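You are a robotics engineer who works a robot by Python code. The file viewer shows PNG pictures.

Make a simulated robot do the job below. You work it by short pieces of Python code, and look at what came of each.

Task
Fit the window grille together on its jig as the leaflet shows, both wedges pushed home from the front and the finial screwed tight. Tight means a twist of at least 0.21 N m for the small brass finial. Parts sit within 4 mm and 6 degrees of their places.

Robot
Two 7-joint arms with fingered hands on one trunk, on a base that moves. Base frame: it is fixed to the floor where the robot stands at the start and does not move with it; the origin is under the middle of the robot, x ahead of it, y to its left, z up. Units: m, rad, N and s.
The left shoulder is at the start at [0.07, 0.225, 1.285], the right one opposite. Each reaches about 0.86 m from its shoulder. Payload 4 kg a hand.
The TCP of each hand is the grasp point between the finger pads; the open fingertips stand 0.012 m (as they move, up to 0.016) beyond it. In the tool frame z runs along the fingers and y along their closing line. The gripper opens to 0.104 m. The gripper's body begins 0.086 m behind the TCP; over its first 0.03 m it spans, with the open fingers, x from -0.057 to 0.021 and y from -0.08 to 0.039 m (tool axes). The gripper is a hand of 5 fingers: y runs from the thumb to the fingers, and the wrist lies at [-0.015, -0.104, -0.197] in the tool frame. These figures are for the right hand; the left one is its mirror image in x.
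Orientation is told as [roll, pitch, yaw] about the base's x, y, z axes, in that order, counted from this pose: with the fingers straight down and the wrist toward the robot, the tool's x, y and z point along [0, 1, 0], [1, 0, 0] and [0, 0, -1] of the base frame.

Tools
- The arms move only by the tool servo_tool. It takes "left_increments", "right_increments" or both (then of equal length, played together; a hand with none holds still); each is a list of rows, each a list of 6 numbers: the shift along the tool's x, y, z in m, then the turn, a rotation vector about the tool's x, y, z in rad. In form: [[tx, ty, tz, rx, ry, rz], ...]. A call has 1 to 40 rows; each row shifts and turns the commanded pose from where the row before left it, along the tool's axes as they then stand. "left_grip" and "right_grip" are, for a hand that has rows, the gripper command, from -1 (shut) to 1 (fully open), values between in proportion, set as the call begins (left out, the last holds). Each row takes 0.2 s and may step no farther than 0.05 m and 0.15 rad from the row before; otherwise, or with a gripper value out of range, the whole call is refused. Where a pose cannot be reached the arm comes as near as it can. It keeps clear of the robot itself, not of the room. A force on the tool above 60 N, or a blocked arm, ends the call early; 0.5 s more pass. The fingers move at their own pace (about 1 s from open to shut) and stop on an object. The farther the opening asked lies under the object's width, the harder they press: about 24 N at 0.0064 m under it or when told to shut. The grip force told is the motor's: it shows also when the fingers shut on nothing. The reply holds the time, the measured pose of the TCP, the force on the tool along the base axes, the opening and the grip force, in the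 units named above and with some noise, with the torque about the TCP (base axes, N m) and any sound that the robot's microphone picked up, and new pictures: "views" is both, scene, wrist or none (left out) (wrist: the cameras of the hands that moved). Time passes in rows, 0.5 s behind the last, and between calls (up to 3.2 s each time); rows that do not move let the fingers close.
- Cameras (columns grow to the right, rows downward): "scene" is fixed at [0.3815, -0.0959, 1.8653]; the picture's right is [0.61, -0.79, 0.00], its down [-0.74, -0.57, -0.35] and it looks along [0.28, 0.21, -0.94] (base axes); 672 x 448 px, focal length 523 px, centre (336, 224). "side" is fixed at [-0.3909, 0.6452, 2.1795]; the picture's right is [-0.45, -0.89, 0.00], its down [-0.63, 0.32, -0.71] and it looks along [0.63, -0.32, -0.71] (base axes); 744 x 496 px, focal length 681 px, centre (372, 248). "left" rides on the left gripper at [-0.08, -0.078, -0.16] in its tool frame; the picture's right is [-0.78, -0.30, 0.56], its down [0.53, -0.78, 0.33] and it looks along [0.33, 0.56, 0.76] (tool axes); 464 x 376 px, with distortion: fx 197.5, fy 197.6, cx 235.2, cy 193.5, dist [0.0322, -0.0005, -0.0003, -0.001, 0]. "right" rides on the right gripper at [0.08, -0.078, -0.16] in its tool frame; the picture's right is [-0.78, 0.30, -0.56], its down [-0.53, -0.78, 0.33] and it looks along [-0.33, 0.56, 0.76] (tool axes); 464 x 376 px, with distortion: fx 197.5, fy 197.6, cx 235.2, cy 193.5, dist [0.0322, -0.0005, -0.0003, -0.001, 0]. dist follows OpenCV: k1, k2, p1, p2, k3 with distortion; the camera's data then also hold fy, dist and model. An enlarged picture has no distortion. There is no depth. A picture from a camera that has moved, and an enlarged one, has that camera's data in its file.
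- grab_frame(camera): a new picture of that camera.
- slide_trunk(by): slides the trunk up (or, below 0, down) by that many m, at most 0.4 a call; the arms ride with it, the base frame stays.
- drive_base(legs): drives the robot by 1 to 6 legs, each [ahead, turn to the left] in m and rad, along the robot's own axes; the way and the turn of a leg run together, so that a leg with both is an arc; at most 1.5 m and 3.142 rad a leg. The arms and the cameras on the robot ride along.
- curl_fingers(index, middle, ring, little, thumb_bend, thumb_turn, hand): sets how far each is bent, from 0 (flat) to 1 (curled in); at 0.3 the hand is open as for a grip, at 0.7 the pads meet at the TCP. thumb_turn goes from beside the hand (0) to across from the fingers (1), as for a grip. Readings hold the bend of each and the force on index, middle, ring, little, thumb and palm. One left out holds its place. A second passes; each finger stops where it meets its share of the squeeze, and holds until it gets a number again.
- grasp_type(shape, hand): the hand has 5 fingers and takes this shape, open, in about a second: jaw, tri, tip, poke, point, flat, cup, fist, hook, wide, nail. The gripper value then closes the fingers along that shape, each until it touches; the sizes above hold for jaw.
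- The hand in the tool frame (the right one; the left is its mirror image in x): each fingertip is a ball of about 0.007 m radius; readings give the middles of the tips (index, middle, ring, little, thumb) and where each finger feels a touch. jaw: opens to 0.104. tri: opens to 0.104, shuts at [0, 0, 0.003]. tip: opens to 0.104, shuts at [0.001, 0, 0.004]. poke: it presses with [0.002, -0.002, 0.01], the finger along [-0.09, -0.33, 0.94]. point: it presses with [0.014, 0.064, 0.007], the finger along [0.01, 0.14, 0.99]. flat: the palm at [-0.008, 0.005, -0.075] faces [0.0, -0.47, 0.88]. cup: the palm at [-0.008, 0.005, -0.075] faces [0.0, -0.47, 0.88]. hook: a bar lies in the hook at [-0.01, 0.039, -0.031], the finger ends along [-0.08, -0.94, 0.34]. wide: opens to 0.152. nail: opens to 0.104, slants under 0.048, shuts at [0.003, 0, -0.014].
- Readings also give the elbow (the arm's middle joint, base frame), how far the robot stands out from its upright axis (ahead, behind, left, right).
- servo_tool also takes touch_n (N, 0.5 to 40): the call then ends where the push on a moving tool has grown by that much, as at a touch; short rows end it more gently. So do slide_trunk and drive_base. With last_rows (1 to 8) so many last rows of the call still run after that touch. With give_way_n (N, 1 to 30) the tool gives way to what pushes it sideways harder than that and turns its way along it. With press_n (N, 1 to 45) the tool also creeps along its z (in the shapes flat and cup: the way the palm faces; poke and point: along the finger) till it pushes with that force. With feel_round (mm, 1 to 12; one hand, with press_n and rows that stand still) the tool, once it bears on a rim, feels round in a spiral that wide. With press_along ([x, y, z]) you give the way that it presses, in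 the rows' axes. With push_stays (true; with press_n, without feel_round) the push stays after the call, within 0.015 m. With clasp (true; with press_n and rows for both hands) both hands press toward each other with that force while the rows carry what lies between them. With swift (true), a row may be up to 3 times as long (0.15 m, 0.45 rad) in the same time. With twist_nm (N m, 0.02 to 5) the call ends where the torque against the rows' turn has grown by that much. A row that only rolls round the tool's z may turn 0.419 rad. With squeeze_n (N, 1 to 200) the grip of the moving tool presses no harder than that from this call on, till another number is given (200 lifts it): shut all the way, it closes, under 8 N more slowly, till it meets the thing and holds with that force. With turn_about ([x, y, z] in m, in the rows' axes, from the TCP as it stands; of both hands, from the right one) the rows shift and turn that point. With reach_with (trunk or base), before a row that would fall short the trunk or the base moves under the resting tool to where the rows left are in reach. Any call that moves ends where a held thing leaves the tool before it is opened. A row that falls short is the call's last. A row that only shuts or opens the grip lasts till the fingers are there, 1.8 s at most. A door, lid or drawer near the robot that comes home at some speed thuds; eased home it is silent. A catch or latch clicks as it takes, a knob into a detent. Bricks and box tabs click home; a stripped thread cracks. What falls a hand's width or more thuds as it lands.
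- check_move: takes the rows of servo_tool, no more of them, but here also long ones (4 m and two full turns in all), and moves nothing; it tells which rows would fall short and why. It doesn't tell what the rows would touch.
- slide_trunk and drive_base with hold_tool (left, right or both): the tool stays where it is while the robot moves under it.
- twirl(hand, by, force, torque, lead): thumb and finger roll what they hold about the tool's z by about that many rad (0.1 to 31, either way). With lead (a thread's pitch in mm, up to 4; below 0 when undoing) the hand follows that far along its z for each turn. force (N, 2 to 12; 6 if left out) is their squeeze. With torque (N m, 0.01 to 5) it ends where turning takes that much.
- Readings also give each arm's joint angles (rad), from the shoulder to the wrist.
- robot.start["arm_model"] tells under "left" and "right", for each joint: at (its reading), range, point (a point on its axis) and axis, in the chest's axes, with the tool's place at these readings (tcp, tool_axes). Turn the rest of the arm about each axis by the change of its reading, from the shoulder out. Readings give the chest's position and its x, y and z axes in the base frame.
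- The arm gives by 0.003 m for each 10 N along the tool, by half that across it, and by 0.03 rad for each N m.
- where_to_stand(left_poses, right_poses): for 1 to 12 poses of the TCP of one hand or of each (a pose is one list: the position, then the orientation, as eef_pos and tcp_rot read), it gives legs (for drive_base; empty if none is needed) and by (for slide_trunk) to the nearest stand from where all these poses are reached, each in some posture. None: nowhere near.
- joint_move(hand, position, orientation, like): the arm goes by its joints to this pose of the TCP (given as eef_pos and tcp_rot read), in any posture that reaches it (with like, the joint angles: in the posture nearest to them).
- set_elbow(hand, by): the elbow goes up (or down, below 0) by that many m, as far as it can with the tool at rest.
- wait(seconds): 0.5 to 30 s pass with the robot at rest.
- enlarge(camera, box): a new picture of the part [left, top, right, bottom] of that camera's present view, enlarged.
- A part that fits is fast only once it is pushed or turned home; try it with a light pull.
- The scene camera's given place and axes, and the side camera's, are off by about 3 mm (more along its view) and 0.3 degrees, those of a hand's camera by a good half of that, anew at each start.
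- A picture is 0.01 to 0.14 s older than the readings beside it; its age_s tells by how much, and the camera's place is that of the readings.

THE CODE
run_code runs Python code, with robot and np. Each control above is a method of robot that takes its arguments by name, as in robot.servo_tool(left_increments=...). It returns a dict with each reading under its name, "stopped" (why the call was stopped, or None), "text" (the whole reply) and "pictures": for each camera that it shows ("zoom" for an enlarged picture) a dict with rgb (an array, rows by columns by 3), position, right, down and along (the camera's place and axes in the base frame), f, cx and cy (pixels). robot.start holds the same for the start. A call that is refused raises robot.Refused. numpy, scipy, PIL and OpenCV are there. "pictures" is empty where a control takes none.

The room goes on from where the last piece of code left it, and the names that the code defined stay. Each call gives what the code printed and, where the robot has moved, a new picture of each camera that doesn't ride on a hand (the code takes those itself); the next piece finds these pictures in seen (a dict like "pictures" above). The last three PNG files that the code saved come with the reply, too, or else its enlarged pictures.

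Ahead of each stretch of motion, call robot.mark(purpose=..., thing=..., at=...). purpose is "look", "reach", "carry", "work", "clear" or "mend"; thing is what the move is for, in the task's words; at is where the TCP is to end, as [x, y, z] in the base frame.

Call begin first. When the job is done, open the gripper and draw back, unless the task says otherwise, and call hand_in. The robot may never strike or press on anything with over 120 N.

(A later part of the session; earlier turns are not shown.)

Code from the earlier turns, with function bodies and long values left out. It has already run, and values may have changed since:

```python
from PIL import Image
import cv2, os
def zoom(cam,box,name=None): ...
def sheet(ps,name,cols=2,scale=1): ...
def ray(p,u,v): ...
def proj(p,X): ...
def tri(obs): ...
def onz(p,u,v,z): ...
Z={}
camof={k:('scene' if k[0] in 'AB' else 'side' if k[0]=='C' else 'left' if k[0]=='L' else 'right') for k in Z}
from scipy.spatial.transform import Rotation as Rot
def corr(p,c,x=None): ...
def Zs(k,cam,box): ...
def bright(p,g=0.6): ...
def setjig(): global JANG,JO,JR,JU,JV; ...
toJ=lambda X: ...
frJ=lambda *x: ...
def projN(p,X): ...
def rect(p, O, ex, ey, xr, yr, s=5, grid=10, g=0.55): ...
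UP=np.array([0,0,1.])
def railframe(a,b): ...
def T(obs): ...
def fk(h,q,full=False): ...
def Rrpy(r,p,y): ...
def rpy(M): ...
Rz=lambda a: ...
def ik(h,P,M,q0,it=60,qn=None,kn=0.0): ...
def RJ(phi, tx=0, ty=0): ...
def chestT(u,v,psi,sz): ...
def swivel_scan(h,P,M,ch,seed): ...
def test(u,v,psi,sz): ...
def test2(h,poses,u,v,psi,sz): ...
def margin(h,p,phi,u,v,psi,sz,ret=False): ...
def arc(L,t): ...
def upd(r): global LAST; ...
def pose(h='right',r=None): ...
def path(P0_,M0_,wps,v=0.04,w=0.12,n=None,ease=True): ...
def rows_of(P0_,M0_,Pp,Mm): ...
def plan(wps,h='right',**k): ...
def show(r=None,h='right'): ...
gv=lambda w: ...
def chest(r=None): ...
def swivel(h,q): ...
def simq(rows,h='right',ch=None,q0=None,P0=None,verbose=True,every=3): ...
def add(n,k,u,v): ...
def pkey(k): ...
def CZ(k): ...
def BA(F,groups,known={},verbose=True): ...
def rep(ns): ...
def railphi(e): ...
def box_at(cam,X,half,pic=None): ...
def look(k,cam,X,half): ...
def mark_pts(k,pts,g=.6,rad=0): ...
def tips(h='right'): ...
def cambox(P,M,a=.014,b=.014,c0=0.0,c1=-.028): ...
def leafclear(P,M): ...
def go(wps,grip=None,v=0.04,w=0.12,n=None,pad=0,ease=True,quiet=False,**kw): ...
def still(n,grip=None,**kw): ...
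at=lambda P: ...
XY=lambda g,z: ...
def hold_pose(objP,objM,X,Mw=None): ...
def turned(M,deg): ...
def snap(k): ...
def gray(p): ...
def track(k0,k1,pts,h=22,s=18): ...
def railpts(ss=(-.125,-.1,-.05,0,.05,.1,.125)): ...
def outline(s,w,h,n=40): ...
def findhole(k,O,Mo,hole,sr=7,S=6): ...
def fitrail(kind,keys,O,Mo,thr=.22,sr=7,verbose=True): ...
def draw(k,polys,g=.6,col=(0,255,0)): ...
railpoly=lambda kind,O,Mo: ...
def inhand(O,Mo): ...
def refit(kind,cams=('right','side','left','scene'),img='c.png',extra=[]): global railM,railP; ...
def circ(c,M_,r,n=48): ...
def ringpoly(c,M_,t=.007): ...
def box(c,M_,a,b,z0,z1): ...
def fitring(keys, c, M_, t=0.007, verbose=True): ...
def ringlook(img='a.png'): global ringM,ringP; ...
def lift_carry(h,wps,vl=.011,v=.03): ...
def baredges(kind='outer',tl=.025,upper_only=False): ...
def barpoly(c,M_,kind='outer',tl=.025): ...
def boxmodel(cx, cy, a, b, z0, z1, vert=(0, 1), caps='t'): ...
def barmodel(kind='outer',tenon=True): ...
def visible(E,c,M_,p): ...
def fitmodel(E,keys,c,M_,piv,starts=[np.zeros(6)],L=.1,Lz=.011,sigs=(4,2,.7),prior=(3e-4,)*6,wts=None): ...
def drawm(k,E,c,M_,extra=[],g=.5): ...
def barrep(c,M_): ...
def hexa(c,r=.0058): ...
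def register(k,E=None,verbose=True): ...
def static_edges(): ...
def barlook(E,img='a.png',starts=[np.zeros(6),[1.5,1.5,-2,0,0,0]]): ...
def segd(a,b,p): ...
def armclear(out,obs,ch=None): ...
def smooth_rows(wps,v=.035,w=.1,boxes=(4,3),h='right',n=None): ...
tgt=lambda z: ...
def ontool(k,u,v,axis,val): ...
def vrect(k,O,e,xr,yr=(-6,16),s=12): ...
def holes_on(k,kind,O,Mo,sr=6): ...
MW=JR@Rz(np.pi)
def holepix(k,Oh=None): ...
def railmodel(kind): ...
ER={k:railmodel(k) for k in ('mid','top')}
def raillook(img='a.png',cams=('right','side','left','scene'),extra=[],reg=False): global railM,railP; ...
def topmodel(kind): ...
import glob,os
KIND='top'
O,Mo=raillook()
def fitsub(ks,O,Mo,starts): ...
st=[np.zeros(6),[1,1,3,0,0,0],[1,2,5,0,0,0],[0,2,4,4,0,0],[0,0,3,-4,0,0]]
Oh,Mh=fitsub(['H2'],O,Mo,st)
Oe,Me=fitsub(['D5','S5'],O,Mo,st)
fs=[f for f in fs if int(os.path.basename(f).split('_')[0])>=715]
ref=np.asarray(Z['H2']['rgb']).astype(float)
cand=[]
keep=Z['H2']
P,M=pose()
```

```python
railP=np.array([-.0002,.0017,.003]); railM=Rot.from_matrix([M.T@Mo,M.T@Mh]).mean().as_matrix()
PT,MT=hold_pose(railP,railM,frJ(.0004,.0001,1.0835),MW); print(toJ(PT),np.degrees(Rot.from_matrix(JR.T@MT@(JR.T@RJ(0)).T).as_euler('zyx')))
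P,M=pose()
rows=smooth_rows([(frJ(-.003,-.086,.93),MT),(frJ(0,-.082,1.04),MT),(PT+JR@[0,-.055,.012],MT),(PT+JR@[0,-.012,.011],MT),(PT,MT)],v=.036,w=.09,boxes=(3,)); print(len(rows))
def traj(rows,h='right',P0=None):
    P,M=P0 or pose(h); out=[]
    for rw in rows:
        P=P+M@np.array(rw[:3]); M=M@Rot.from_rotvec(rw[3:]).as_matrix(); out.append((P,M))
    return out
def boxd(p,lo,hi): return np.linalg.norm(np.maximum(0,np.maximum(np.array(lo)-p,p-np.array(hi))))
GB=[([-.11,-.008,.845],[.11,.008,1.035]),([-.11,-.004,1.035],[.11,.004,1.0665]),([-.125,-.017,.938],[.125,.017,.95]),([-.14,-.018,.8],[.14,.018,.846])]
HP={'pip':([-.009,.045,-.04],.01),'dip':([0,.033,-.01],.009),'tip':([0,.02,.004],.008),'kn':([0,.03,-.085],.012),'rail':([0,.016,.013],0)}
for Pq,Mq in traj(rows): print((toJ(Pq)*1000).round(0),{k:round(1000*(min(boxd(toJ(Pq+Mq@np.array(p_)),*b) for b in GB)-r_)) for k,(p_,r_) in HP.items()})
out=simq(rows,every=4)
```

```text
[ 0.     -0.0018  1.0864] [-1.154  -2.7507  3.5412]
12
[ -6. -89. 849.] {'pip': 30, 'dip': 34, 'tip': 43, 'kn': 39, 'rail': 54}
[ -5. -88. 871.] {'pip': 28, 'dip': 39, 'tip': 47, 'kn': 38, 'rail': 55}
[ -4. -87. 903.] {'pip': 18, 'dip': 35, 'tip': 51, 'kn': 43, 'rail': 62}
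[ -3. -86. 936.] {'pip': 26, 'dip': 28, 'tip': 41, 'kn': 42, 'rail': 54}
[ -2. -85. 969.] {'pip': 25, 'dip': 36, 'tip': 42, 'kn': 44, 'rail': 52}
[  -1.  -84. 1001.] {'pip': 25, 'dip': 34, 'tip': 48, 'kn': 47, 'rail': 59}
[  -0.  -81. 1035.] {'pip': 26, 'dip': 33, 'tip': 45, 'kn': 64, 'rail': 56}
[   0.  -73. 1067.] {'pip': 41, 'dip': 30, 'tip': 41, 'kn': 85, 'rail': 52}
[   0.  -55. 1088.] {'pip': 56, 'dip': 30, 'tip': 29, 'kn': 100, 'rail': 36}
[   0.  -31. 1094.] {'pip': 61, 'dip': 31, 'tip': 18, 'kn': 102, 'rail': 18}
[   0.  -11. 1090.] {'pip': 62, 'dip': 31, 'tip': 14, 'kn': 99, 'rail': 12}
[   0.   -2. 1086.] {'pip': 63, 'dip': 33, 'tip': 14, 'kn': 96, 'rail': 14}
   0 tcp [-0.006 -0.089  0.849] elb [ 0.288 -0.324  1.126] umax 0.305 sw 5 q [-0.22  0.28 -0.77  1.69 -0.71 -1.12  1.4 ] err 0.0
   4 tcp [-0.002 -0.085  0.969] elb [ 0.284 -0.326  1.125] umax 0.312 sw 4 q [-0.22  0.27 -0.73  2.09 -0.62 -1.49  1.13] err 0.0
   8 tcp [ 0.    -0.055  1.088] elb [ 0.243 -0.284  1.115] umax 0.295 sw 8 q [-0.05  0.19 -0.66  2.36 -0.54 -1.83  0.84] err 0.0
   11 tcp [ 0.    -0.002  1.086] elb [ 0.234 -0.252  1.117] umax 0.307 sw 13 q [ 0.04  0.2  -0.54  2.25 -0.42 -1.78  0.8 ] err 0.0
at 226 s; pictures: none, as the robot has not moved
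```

```python
r=upd(robot.servo_tool(right_increments=rows)); show(r); print(r.get('right_touch'))
assert r['stopped'] is None
O,Mo=raillook(img=None); Oh,Mh=fitsub(['H2'],O,Mo,st[:2])
ims=[]
for u_ in (-.0996,.1004):
    look('Sq','scene',frJ(u_,0,1.075),12); zt=(O+Mo[:,0]*(-u_))[2]
    for z in (1.0665,zt): ims.append(rect(CZ('Sq'),frJ(u_,0,z),JU,JV,(-20,20),(-20,20),s=10,grid=5,g=.45))
look('Rq','right',frJ(-.1,0,1.075),30); zt=(O+Mo[:,0]*.1)[2]
for z in (1.0665,zt): ims.append(rect(CZ('Rq'),frJ(-.0996,0,z),JU,JV,(-20,20),(-20,20),s=10,grid=5,g=.45))
sheet(ims,'b.png',cols=4); sheet([drawm(k,ER[KIND],O,Mo,[],.5) for k in ['H2','D5','L5','S5']],'a.png')
```

```text
t 228.6 stopped None | TCP [   0.2   -2.2 1086.4] phi,rv,ru [-1.29 -2.38  3.67] | F(J) [-1.   0.5 -5.5] T(J) [ 0.01  0.02 -0.04] | w 0.0225 gf 18.6 ff [9.6, 8.1, 0.0, 0.0, 17.6, 0.1]
   elbow [ 0.238 -0.25   1.118] q [0.04, 0.211, -0.552, 2.26, -0.412, -1.775, 0.817] chest z 1.4415
    ["right joints allow a turn about the tool's z of: [0.698, -4.887]", 'stops so far: 1']
[[0.0082, 0.0154, 0.0042], [-0.0094, 0.0161, 0.0032], None, None, [0.0002, -0.0121, 0.0037]]
-1.46 in hand [-0.3  0.7  2. ] shift [-0.1 -1.  -1. ] deg [ 0.54  0.79 -0.35]
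centre [   0.6   -1.3 1084.5] holes [ -99.4   -0.5 1083.8] [ 100.6   -2.1 1085.2] roll 0.4
['H2'] -0.48 world [   0.3   -3.1 1082.3] in hand [ 0.  -1.2  4. ] holes [ -99.7   -2.6 1082.2] [ 100.3   -3.6 1082.5] roll -0.9
at 229 s; pictures: scene, side, b.png, a.png
```

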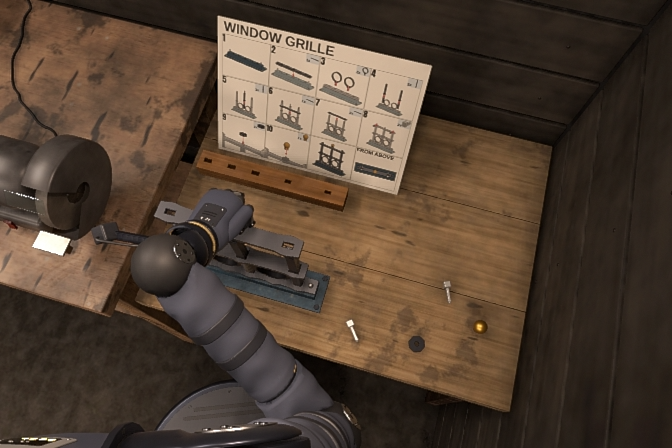

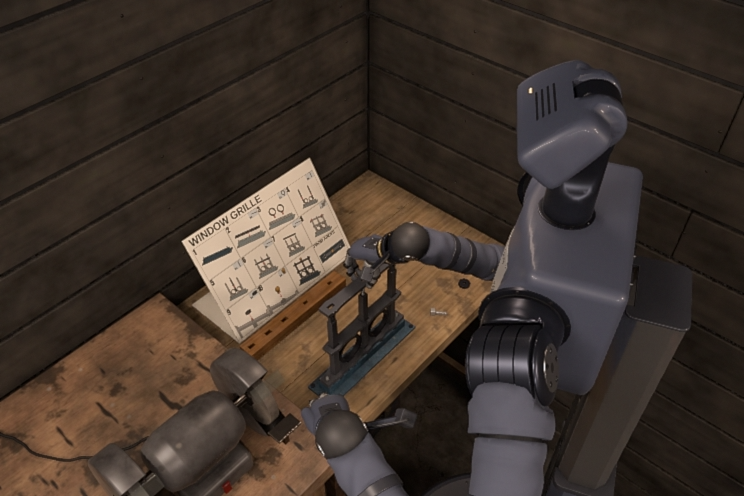

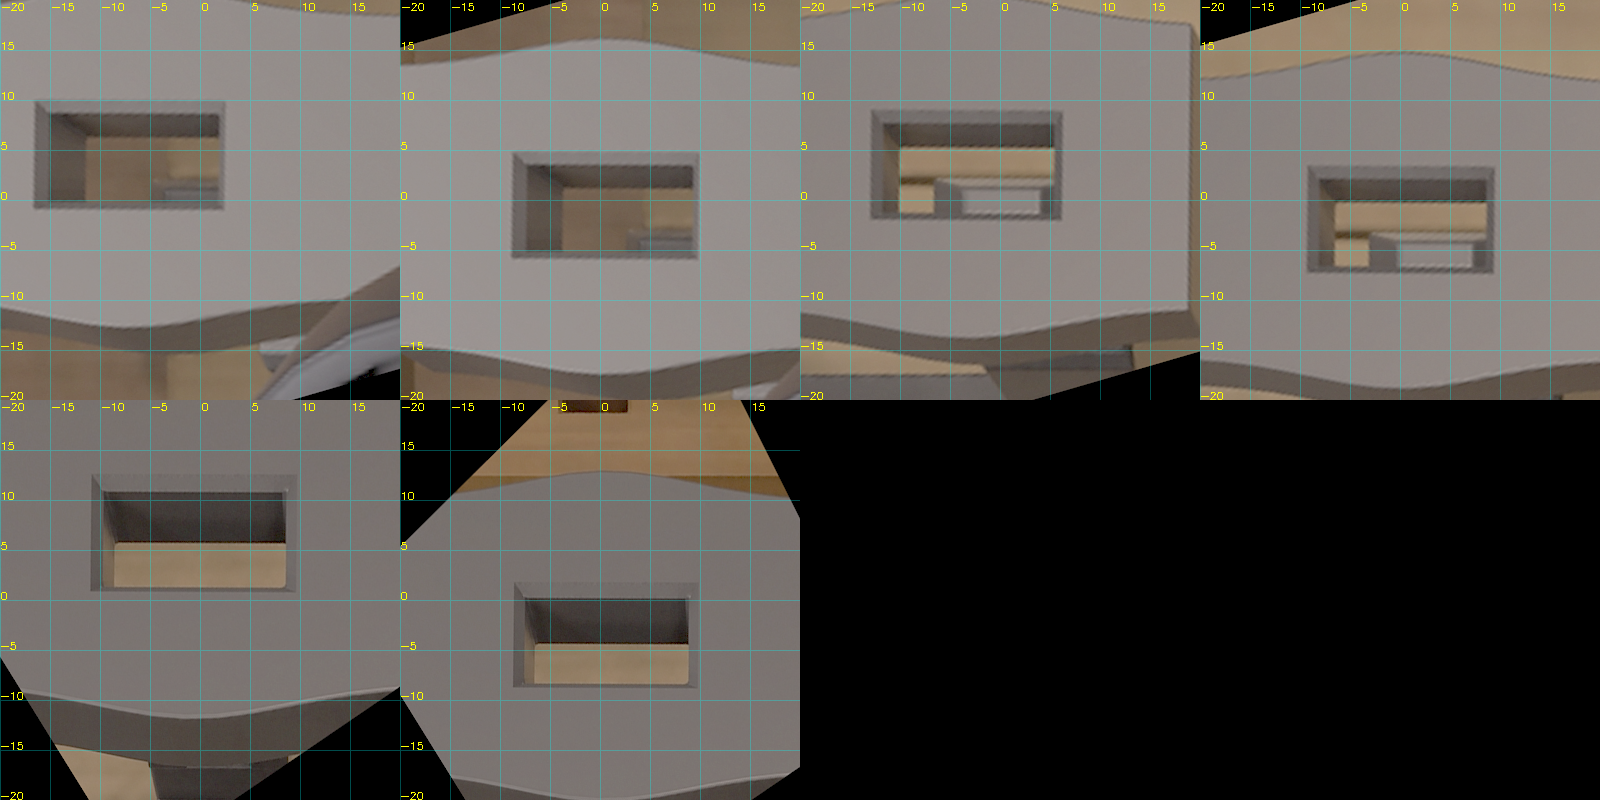

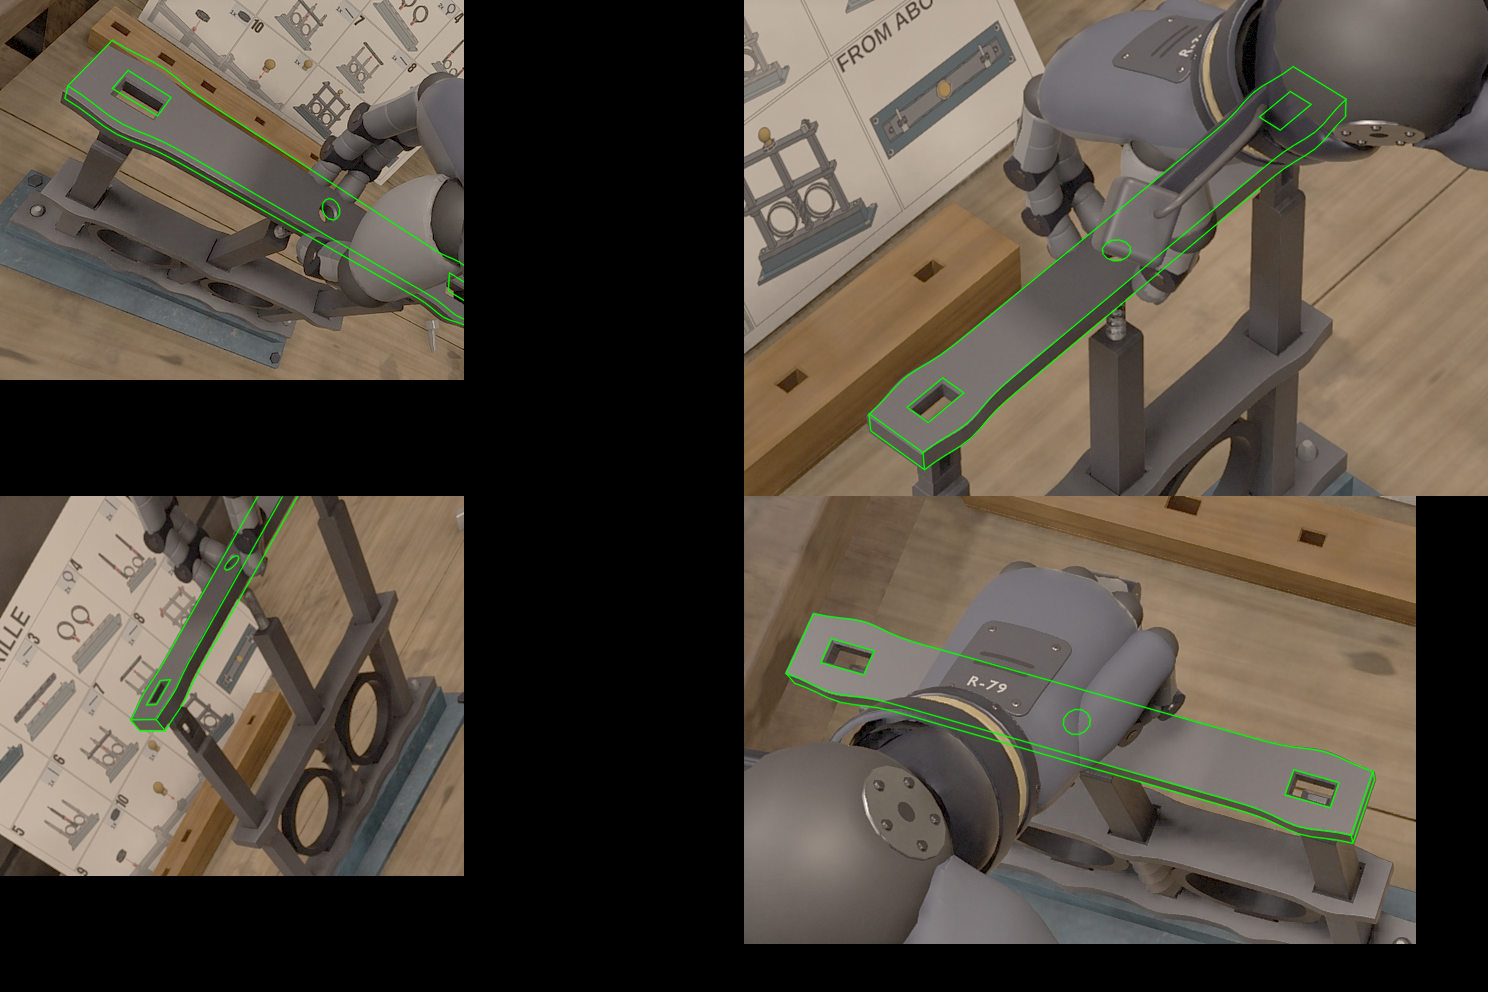

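```python
P,M=pose(); M2=turned(M,.45); d=JR@[-.0001,.0012,0]
r=go([(P+d-[0,0,.006],M2),(P+d-[0,0,.0425],M2)],v=.005,ease=False,touch_n=7); print(r.get('right_touch'))
O=frJ(.0004,.0003,1.045)
snap('H2'); look('D5','side',O,66); look('L5','left',O,80); look('S5','scene',O,85)
O,Mo=fitsub(['H2','D5','L5','S5'],O,MW.copy(),[np.zeros(6),[0,0,4,0,0,0]])
sheet([drawm(k,ER[KIND],O,Mo,[],.5) for k in ['H2','D5','L5','S5']],'a.png')
```

```text
t 230.7 stopped None | TCP [   0.9   -2.  1045.4] phi,rv,ru [-0.83 -2.41  3.92] | F(J) [ 0.6 -0.4  0.2] T(J) [ 0.01 -0.    0.02] | w 0.0225 gf 19.2 ff [9.7, 8.3, 0.0, 0.2, 18.5, 0.0]
   elbow [ 0.253 -0.269  1.119] q [-0.021, 0.234, -0.552, 2.175, -0.419, -1.635, 0.874] chest z 1.4423
    ["right joints allow a turn about the tool's z of: [0.873, -4.887]", 'stops so far: 1']
[[0.0098, 0.0145, 0.0046], [-0.0094, 0.0169, 0.0028], None, None, [-0.0001, -0.0119, 0.0029]]
['H2', 'D5', 'L5', 'S5'] -1.6 world [  -0.2   -0.5 1045.9] in hand [ 1.1  1.6 -0.4] holes [-100.2   -0.5 1045.7] [  99.8   -0.4 1046. ] roll -1.6
at 231 s; pictures: scene, side, a.png
```

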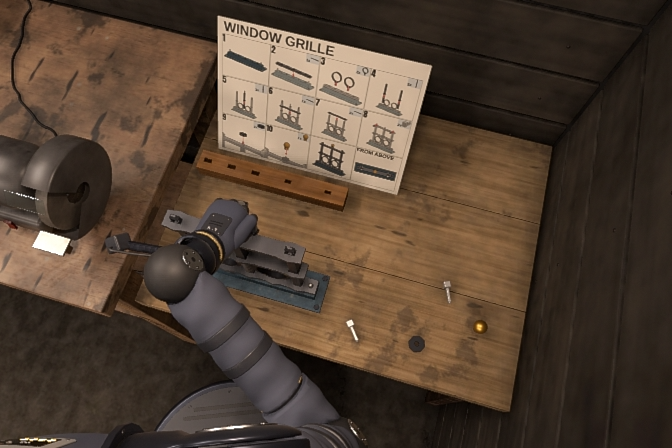

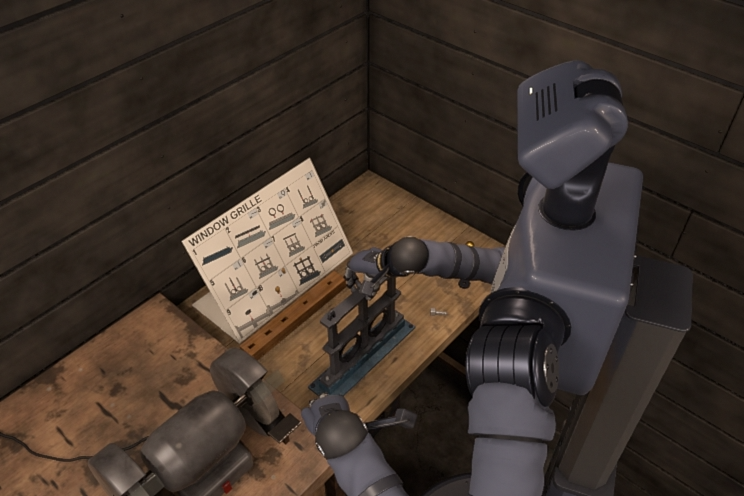

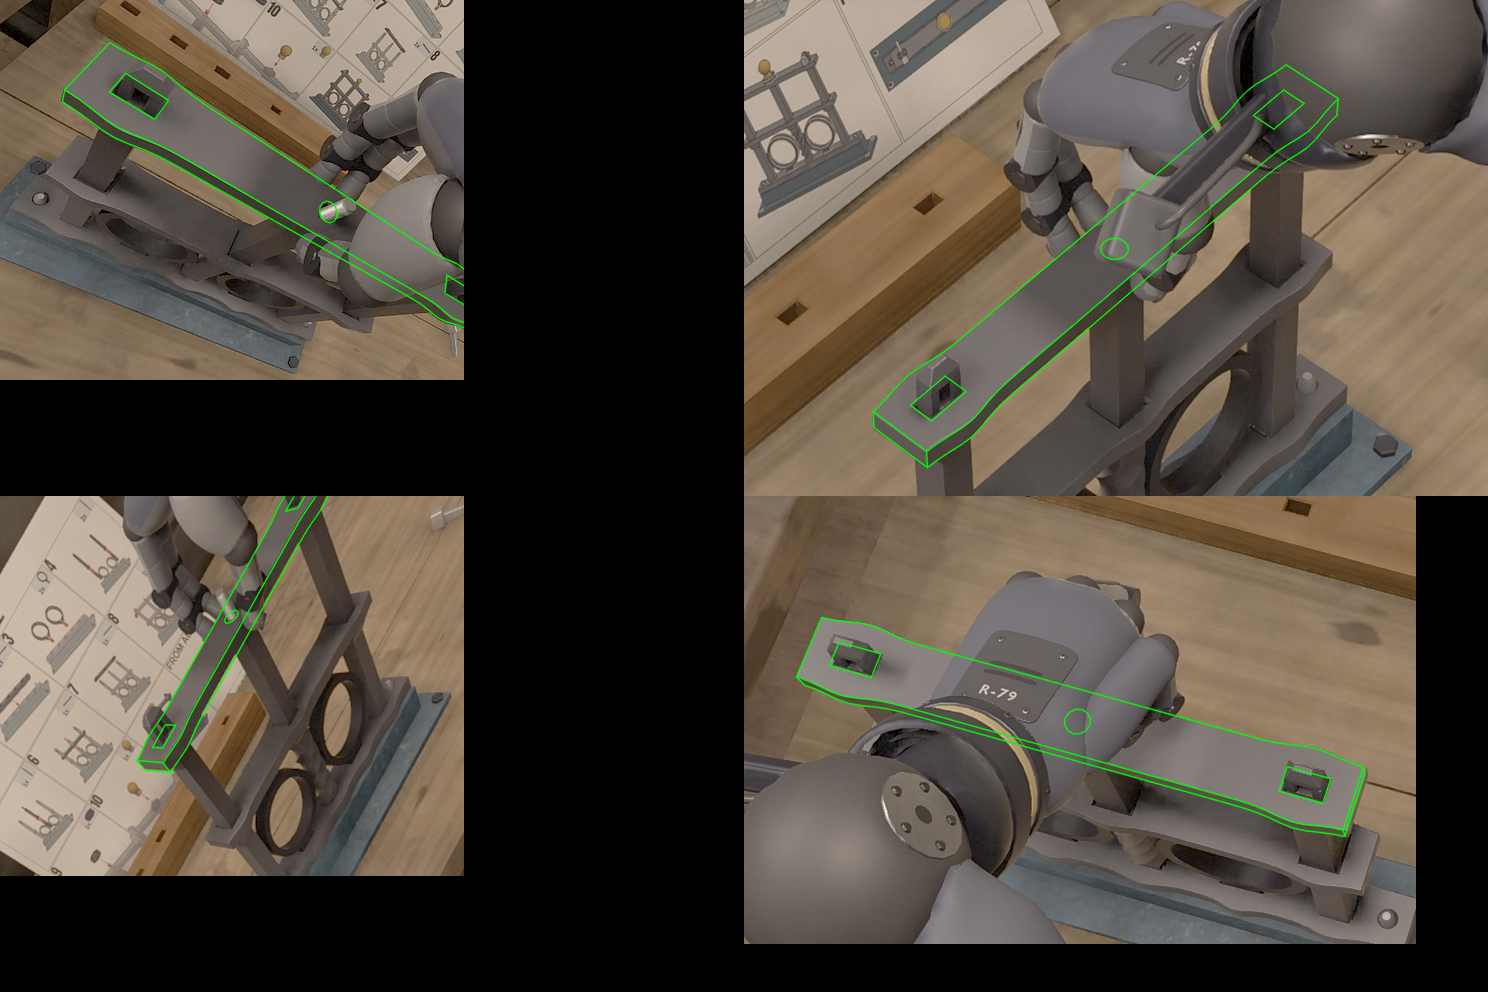

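```python
w1=frJ(.228,-.055,.807); w2=frJ(.395,.077,.807)
look('S_w1','scene',w1,10); look('D_w1','side',w1,10); look('L_w1','left',w1,10); look('S_w2','scene',w2,10); look('D_w2','side',w2,10); look('R_w1','right',w1,14)
sheet([bright(Z[k],.7) for k in ['S_w1','D_w1','L_w1','S_w2','D_w2','R_w1']],'a.png',cols=3,scale=.85)
Zs('Le','scene',[355,118,415,158]); Zs('Le2','scene',[345,150,405,190]); Zs('Le3','scene',[215,125,275,165]); Zs('Le4','scene',[262,135,352,195])
sheet([bright(Z[k],.8) for k in ['Le','Le2','Le3','Le4']],'b.png',cols=2,scale=1.4)
```

```text
at 231 s; pictures: a.png, b.png
```

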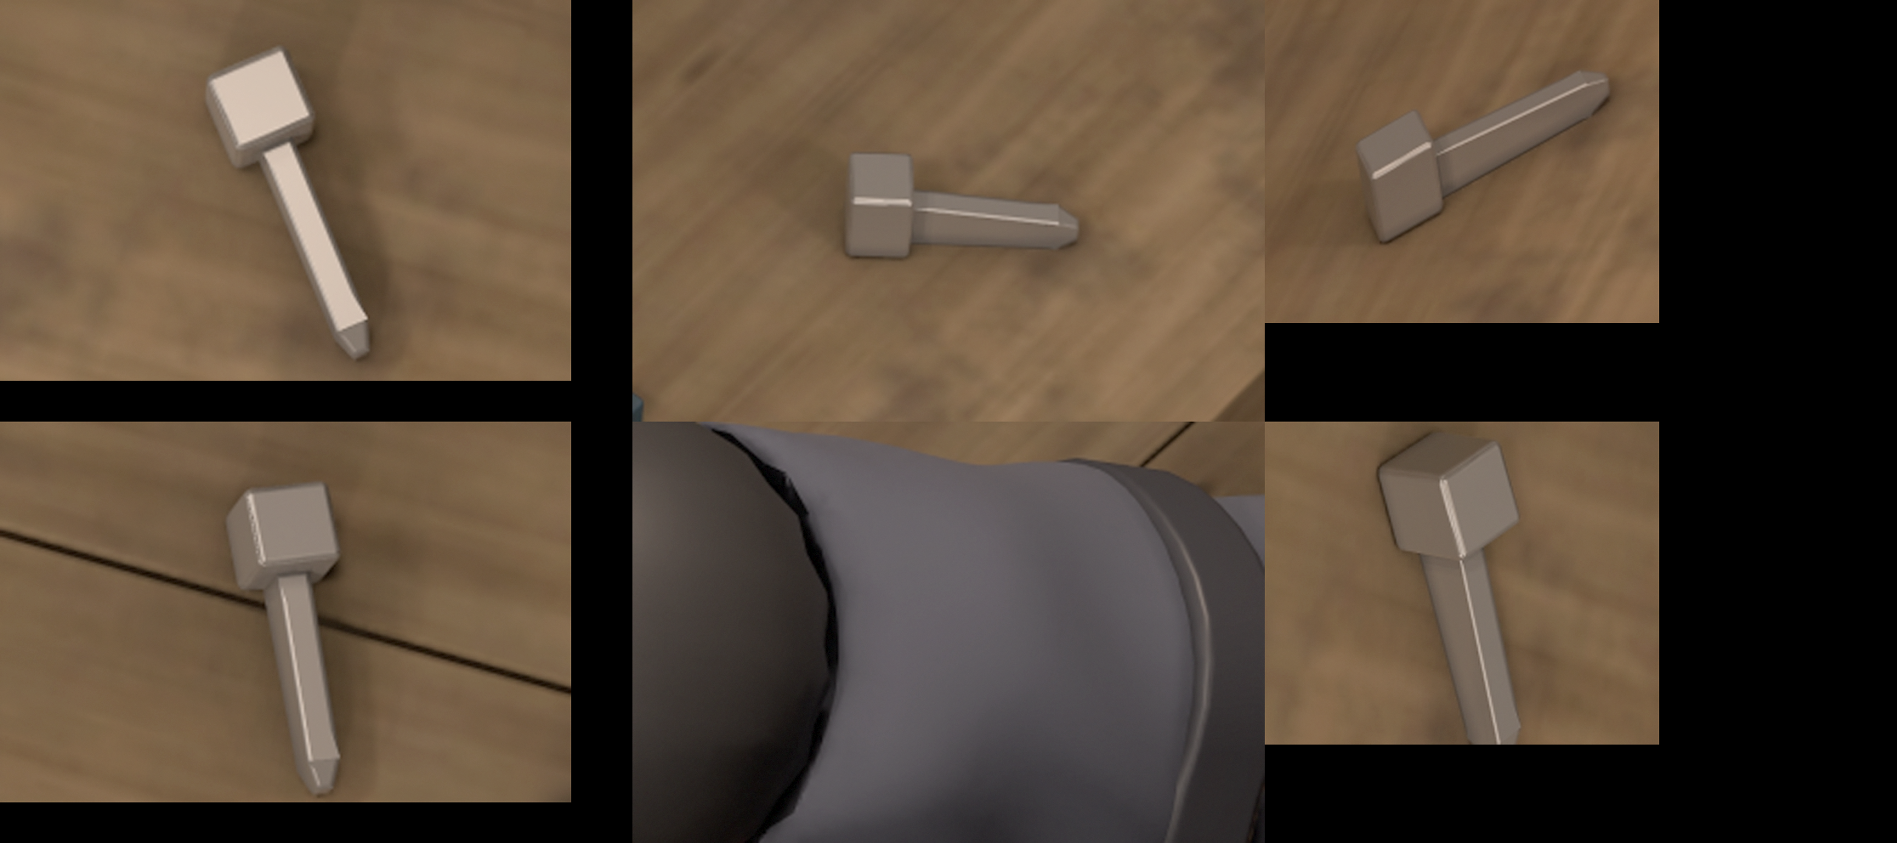

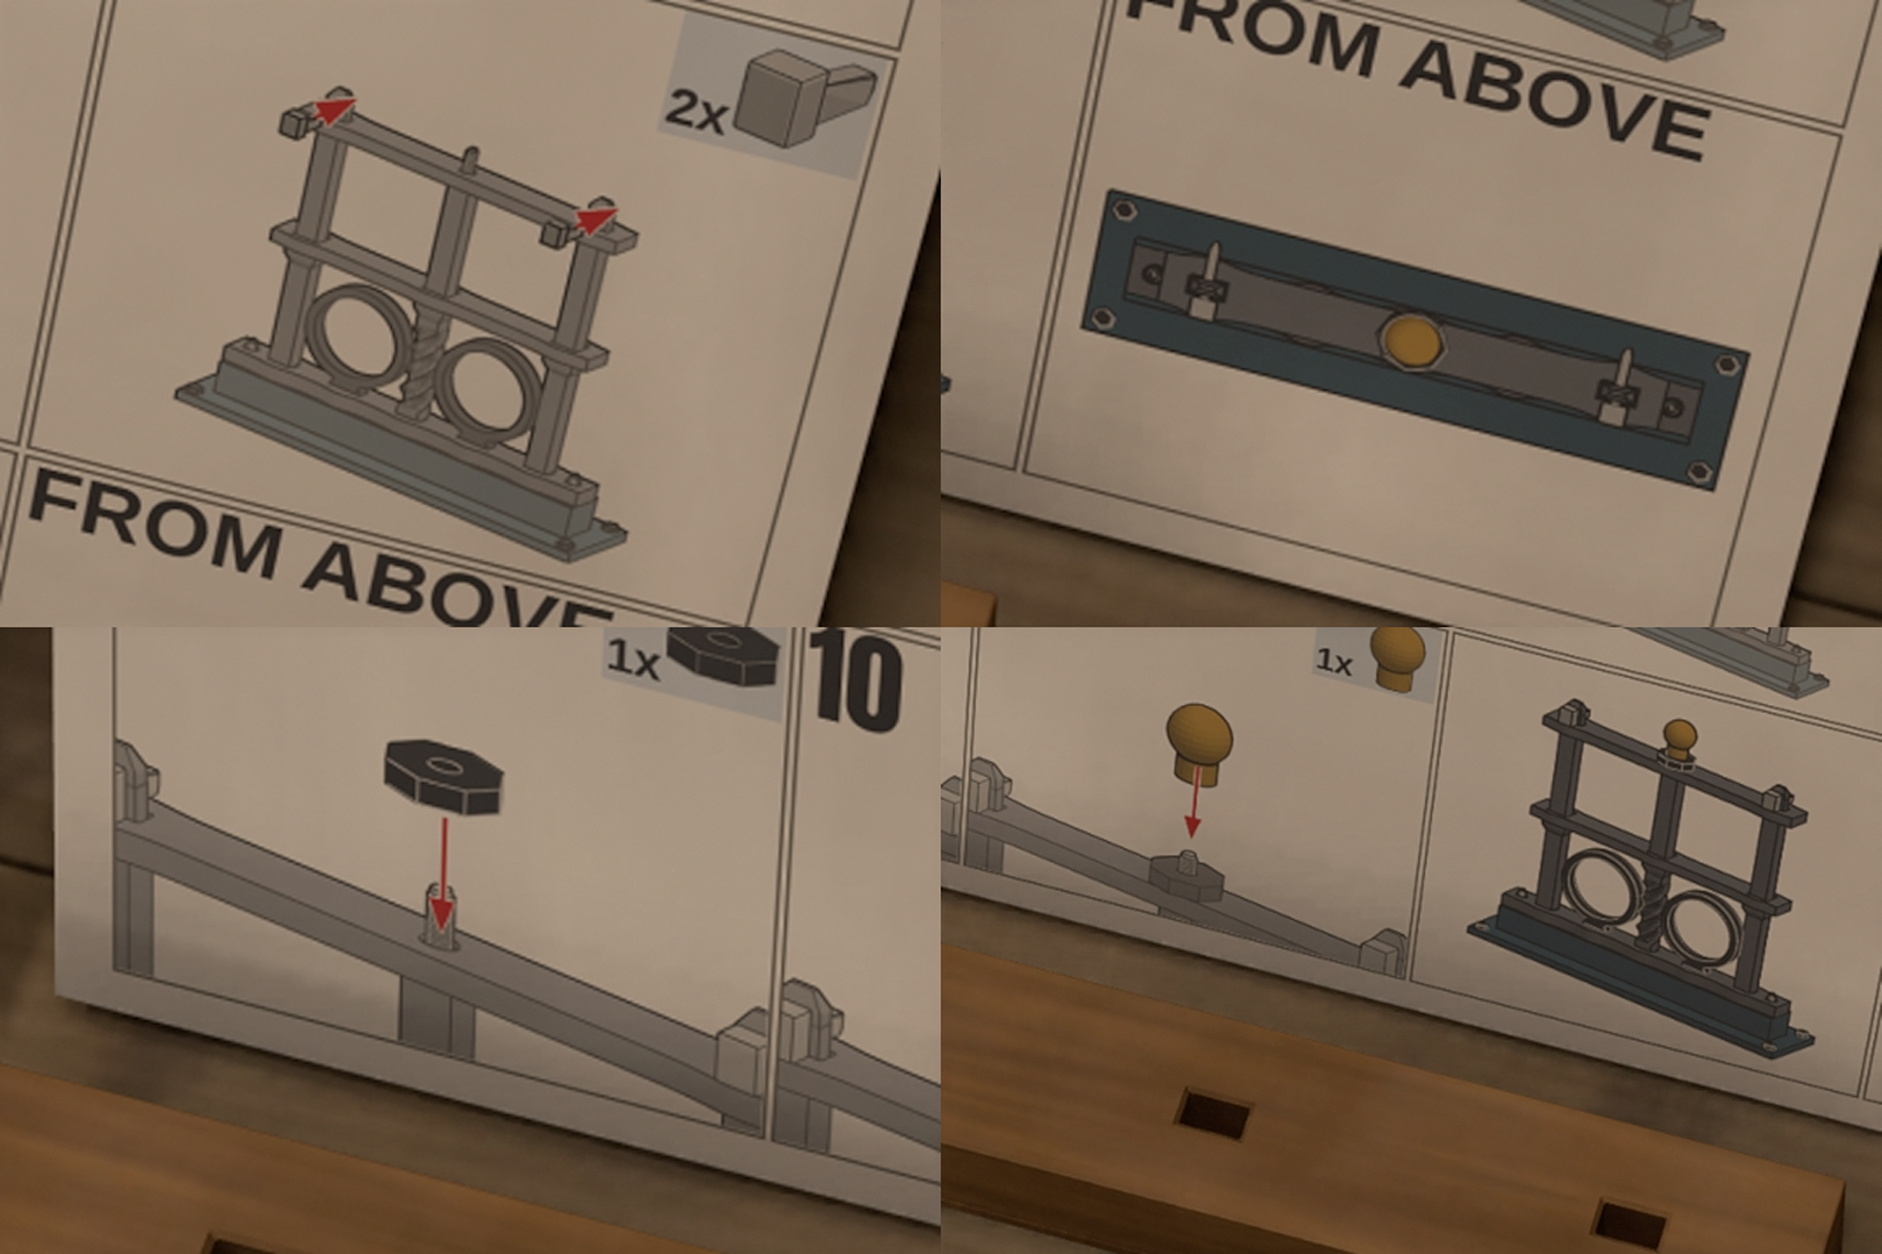

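```python
a=rect(CZ('S_w1'),frJ(0,0,.8145),JU,JV,(205,255),(-85,-30),s=11,grid=5,g=.7)
a2=rect(CZ('S_w1'),frJ(0,0,.8075),JU,JV,(205,255),(-85,-30),s=11,grid=5,g=.7)
b=rect(CZ('S_w2'),frJ(0,0,.8145),JU,JV,(375,425),(45,100),s=11,grid=5,g=.7)
e1=JR@[np.cos(np.radians(-55)),np.sin(np.radians(-55)),0]; n1=np.cross(UP,e1); h1=frJ(.2208,-.0443,.8005)
v=[rect(CZ(k),h1+n1*off,e1,UP,(-10,40),(-3,22),s=11,grid=5,g=.7) for k,off in (('D_w1',-.006),('L_w1',-.006),('R_w1',-.006),('D_w1',-.0025),('L_w1',-.0025),('R_w1',-.0025))]
sheet([a,a2,b],'a.png',cols=3); sheet(v,'b.png',cols=3)
```

```text
at 231 s; pictures: a.png, b.png
```

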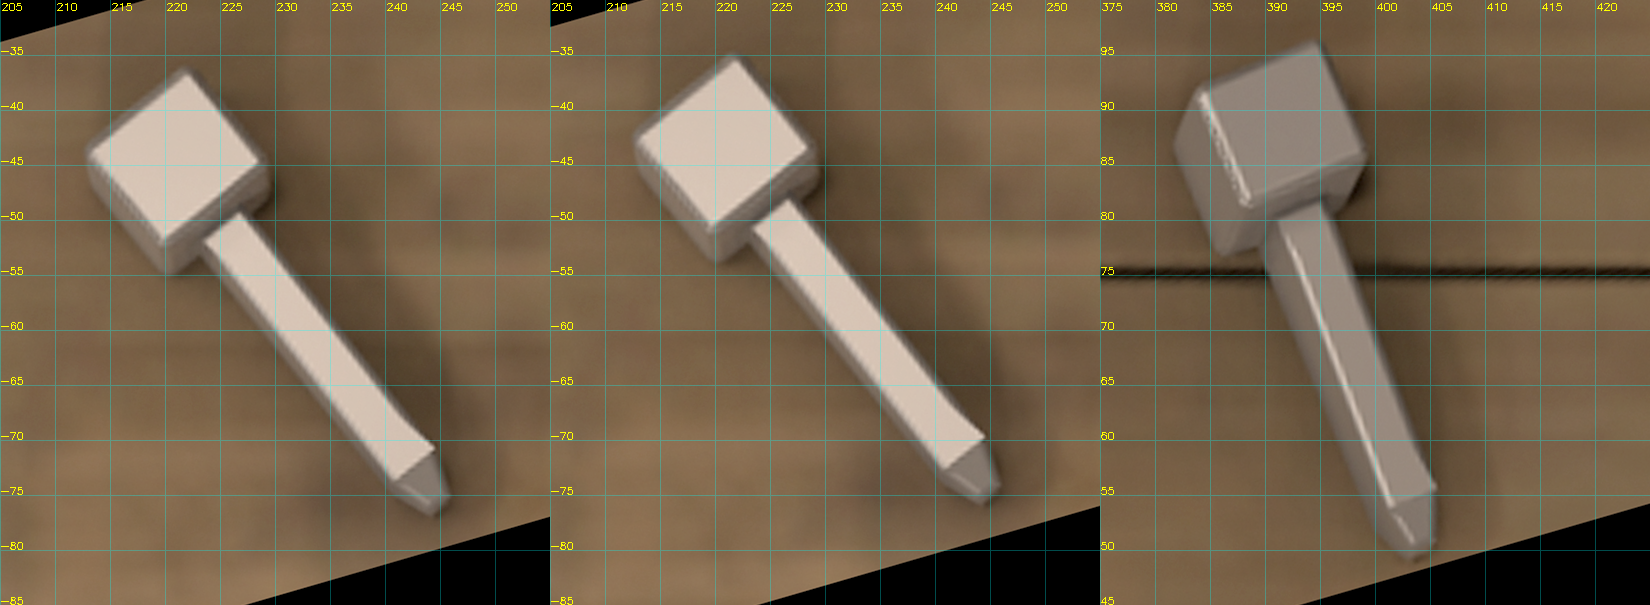

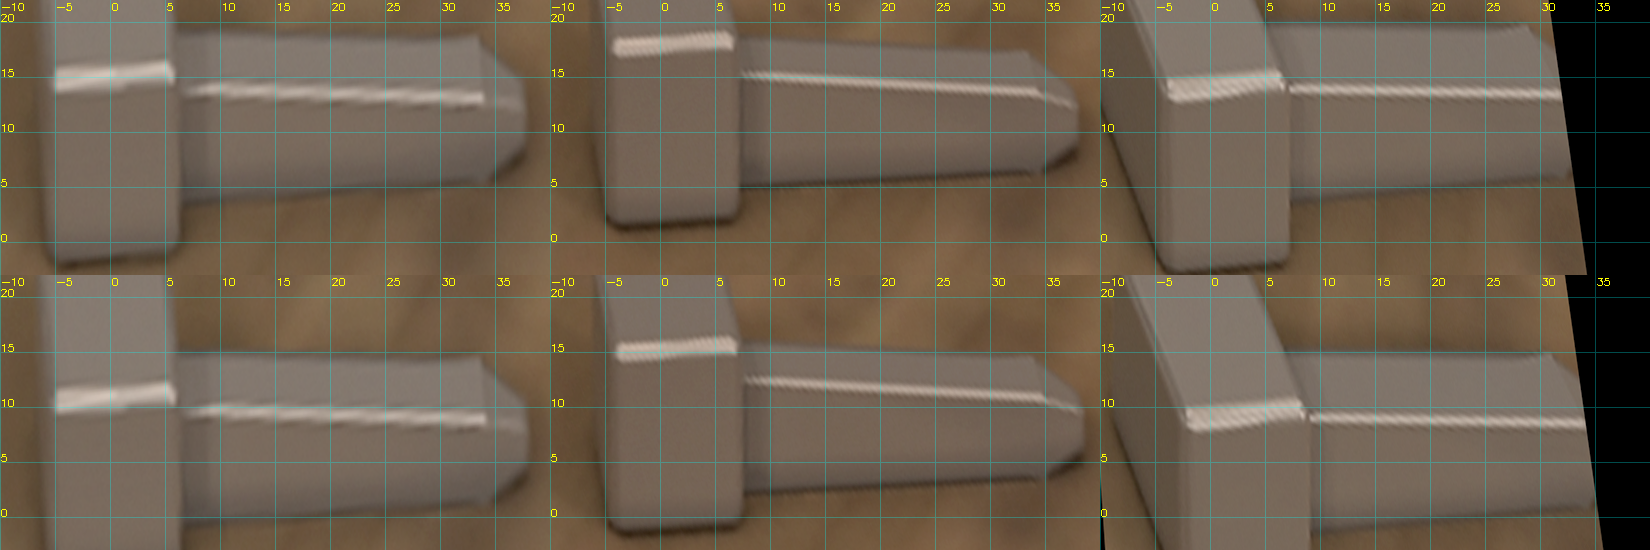

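```python
def wedgemodel(H=.0163,b0=.0005,t0=.0108,t1=.0080):
    E=boxmodel(0,0,.0057,.0057,.0002,H-.0003,caps='tb')
    for s in(-1,1):
        n=[0,s,0]; y=s*.0023
        E+=[([.007,y,t0],[.0335,y,t1],n,[0.1,0,1]),([.007,y,b0],[.0335,y,b0],n,[0,0,-1]),
            ([.0335,y,t1],[.038,s*.001,.0058],[.3,s,0],[.5,0,1]),([.0335,y,b0],[.038,s*.001,.0026],[.3,s,0],[.5,0,-1]),([.038,s*.001,.0026],[.038,s*.001,.0058],[.3,s,0],[1,0,0])]
    E+=[([.038,-.001,.0058],[.038,.001,.0058],[.5,0,1],[1,0,0])]
    return E
EW=wedgemodel()
def wrep(c,M_): 
    e=JR.T@M_[:,0]; print('head',(toJ(c)*1000).round(1),'tip',(toJ(c+M_@[.038,0,.0042])*1000).round(1),'dir',np.degrees(np.arctan2(e[1],e[0])).round(1),'pitch up',np.degrees(np.arcsin(e[2])).round(1),'roll',np.degrees(np.arcsin(M_[2,1])).round(1))
WG={}
for nm,c0,a0,ks in (('w1',frJ(.2208,-.044,.8005),-52,['S_w1','D_w1','L_w1','R_w1']),('w2',frJ(.3912,.0887,.8005),-69,['S_w2'])):
    c_,m_,f=fitmodel(EW,ks,c0,JR@Rz(np.radians(a0)),[.01,0,.008],L=.02,Lz=.02,sigs=(6,3,1.5),prior=(3e-4,3e-4,3e-2 if nm=='w1' else 10,1,1,1e-4)); print(nm,round(f,2),end=' '); wrep(c_,m_); WG[nm]=(c_,m_)
sheet([drawm(k,EW,*WG['w1'],[],.7) for k in ['S_w1','D_w1','L_w1','R_w1']]+[drawm('S_w2',EW,*WG['w2'],[],.7)],'a.png',cols=3,scale=.85)
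hL=frJ(-.0996,-.004,1.05); hR=frJ(.1004,-.004,1.05)
look('Rh','right',hL,16); look('Dh','side',hL,9); look('Lh','left',hL,14); look('Sh','scene',hR,9)
sheet([rect(CZ(k),frJ(u_,-.0037,1.045),JU,UP,(-15,15),(-12,25),s=14,grid=5,g=.4) for k,u_ in (('Rh',-.0996),('Dh',-.0996),('Lh',-.0996),('Sh',.1004))],'b.png',cols=4)
```

```text
w1 -1.83 head [221.  -44.7 798.8] tip [244.7 -74.4 802.8] dir -51.3 pitch up -0.3 roll -0.0
w2 -0.65 head [391.2  87.9 800.5] tip [405.6  52.7 804.7] dir -67.7 pitch up -0.0 roll -0.1
at 231 s; pictures: a.png, b.png
```

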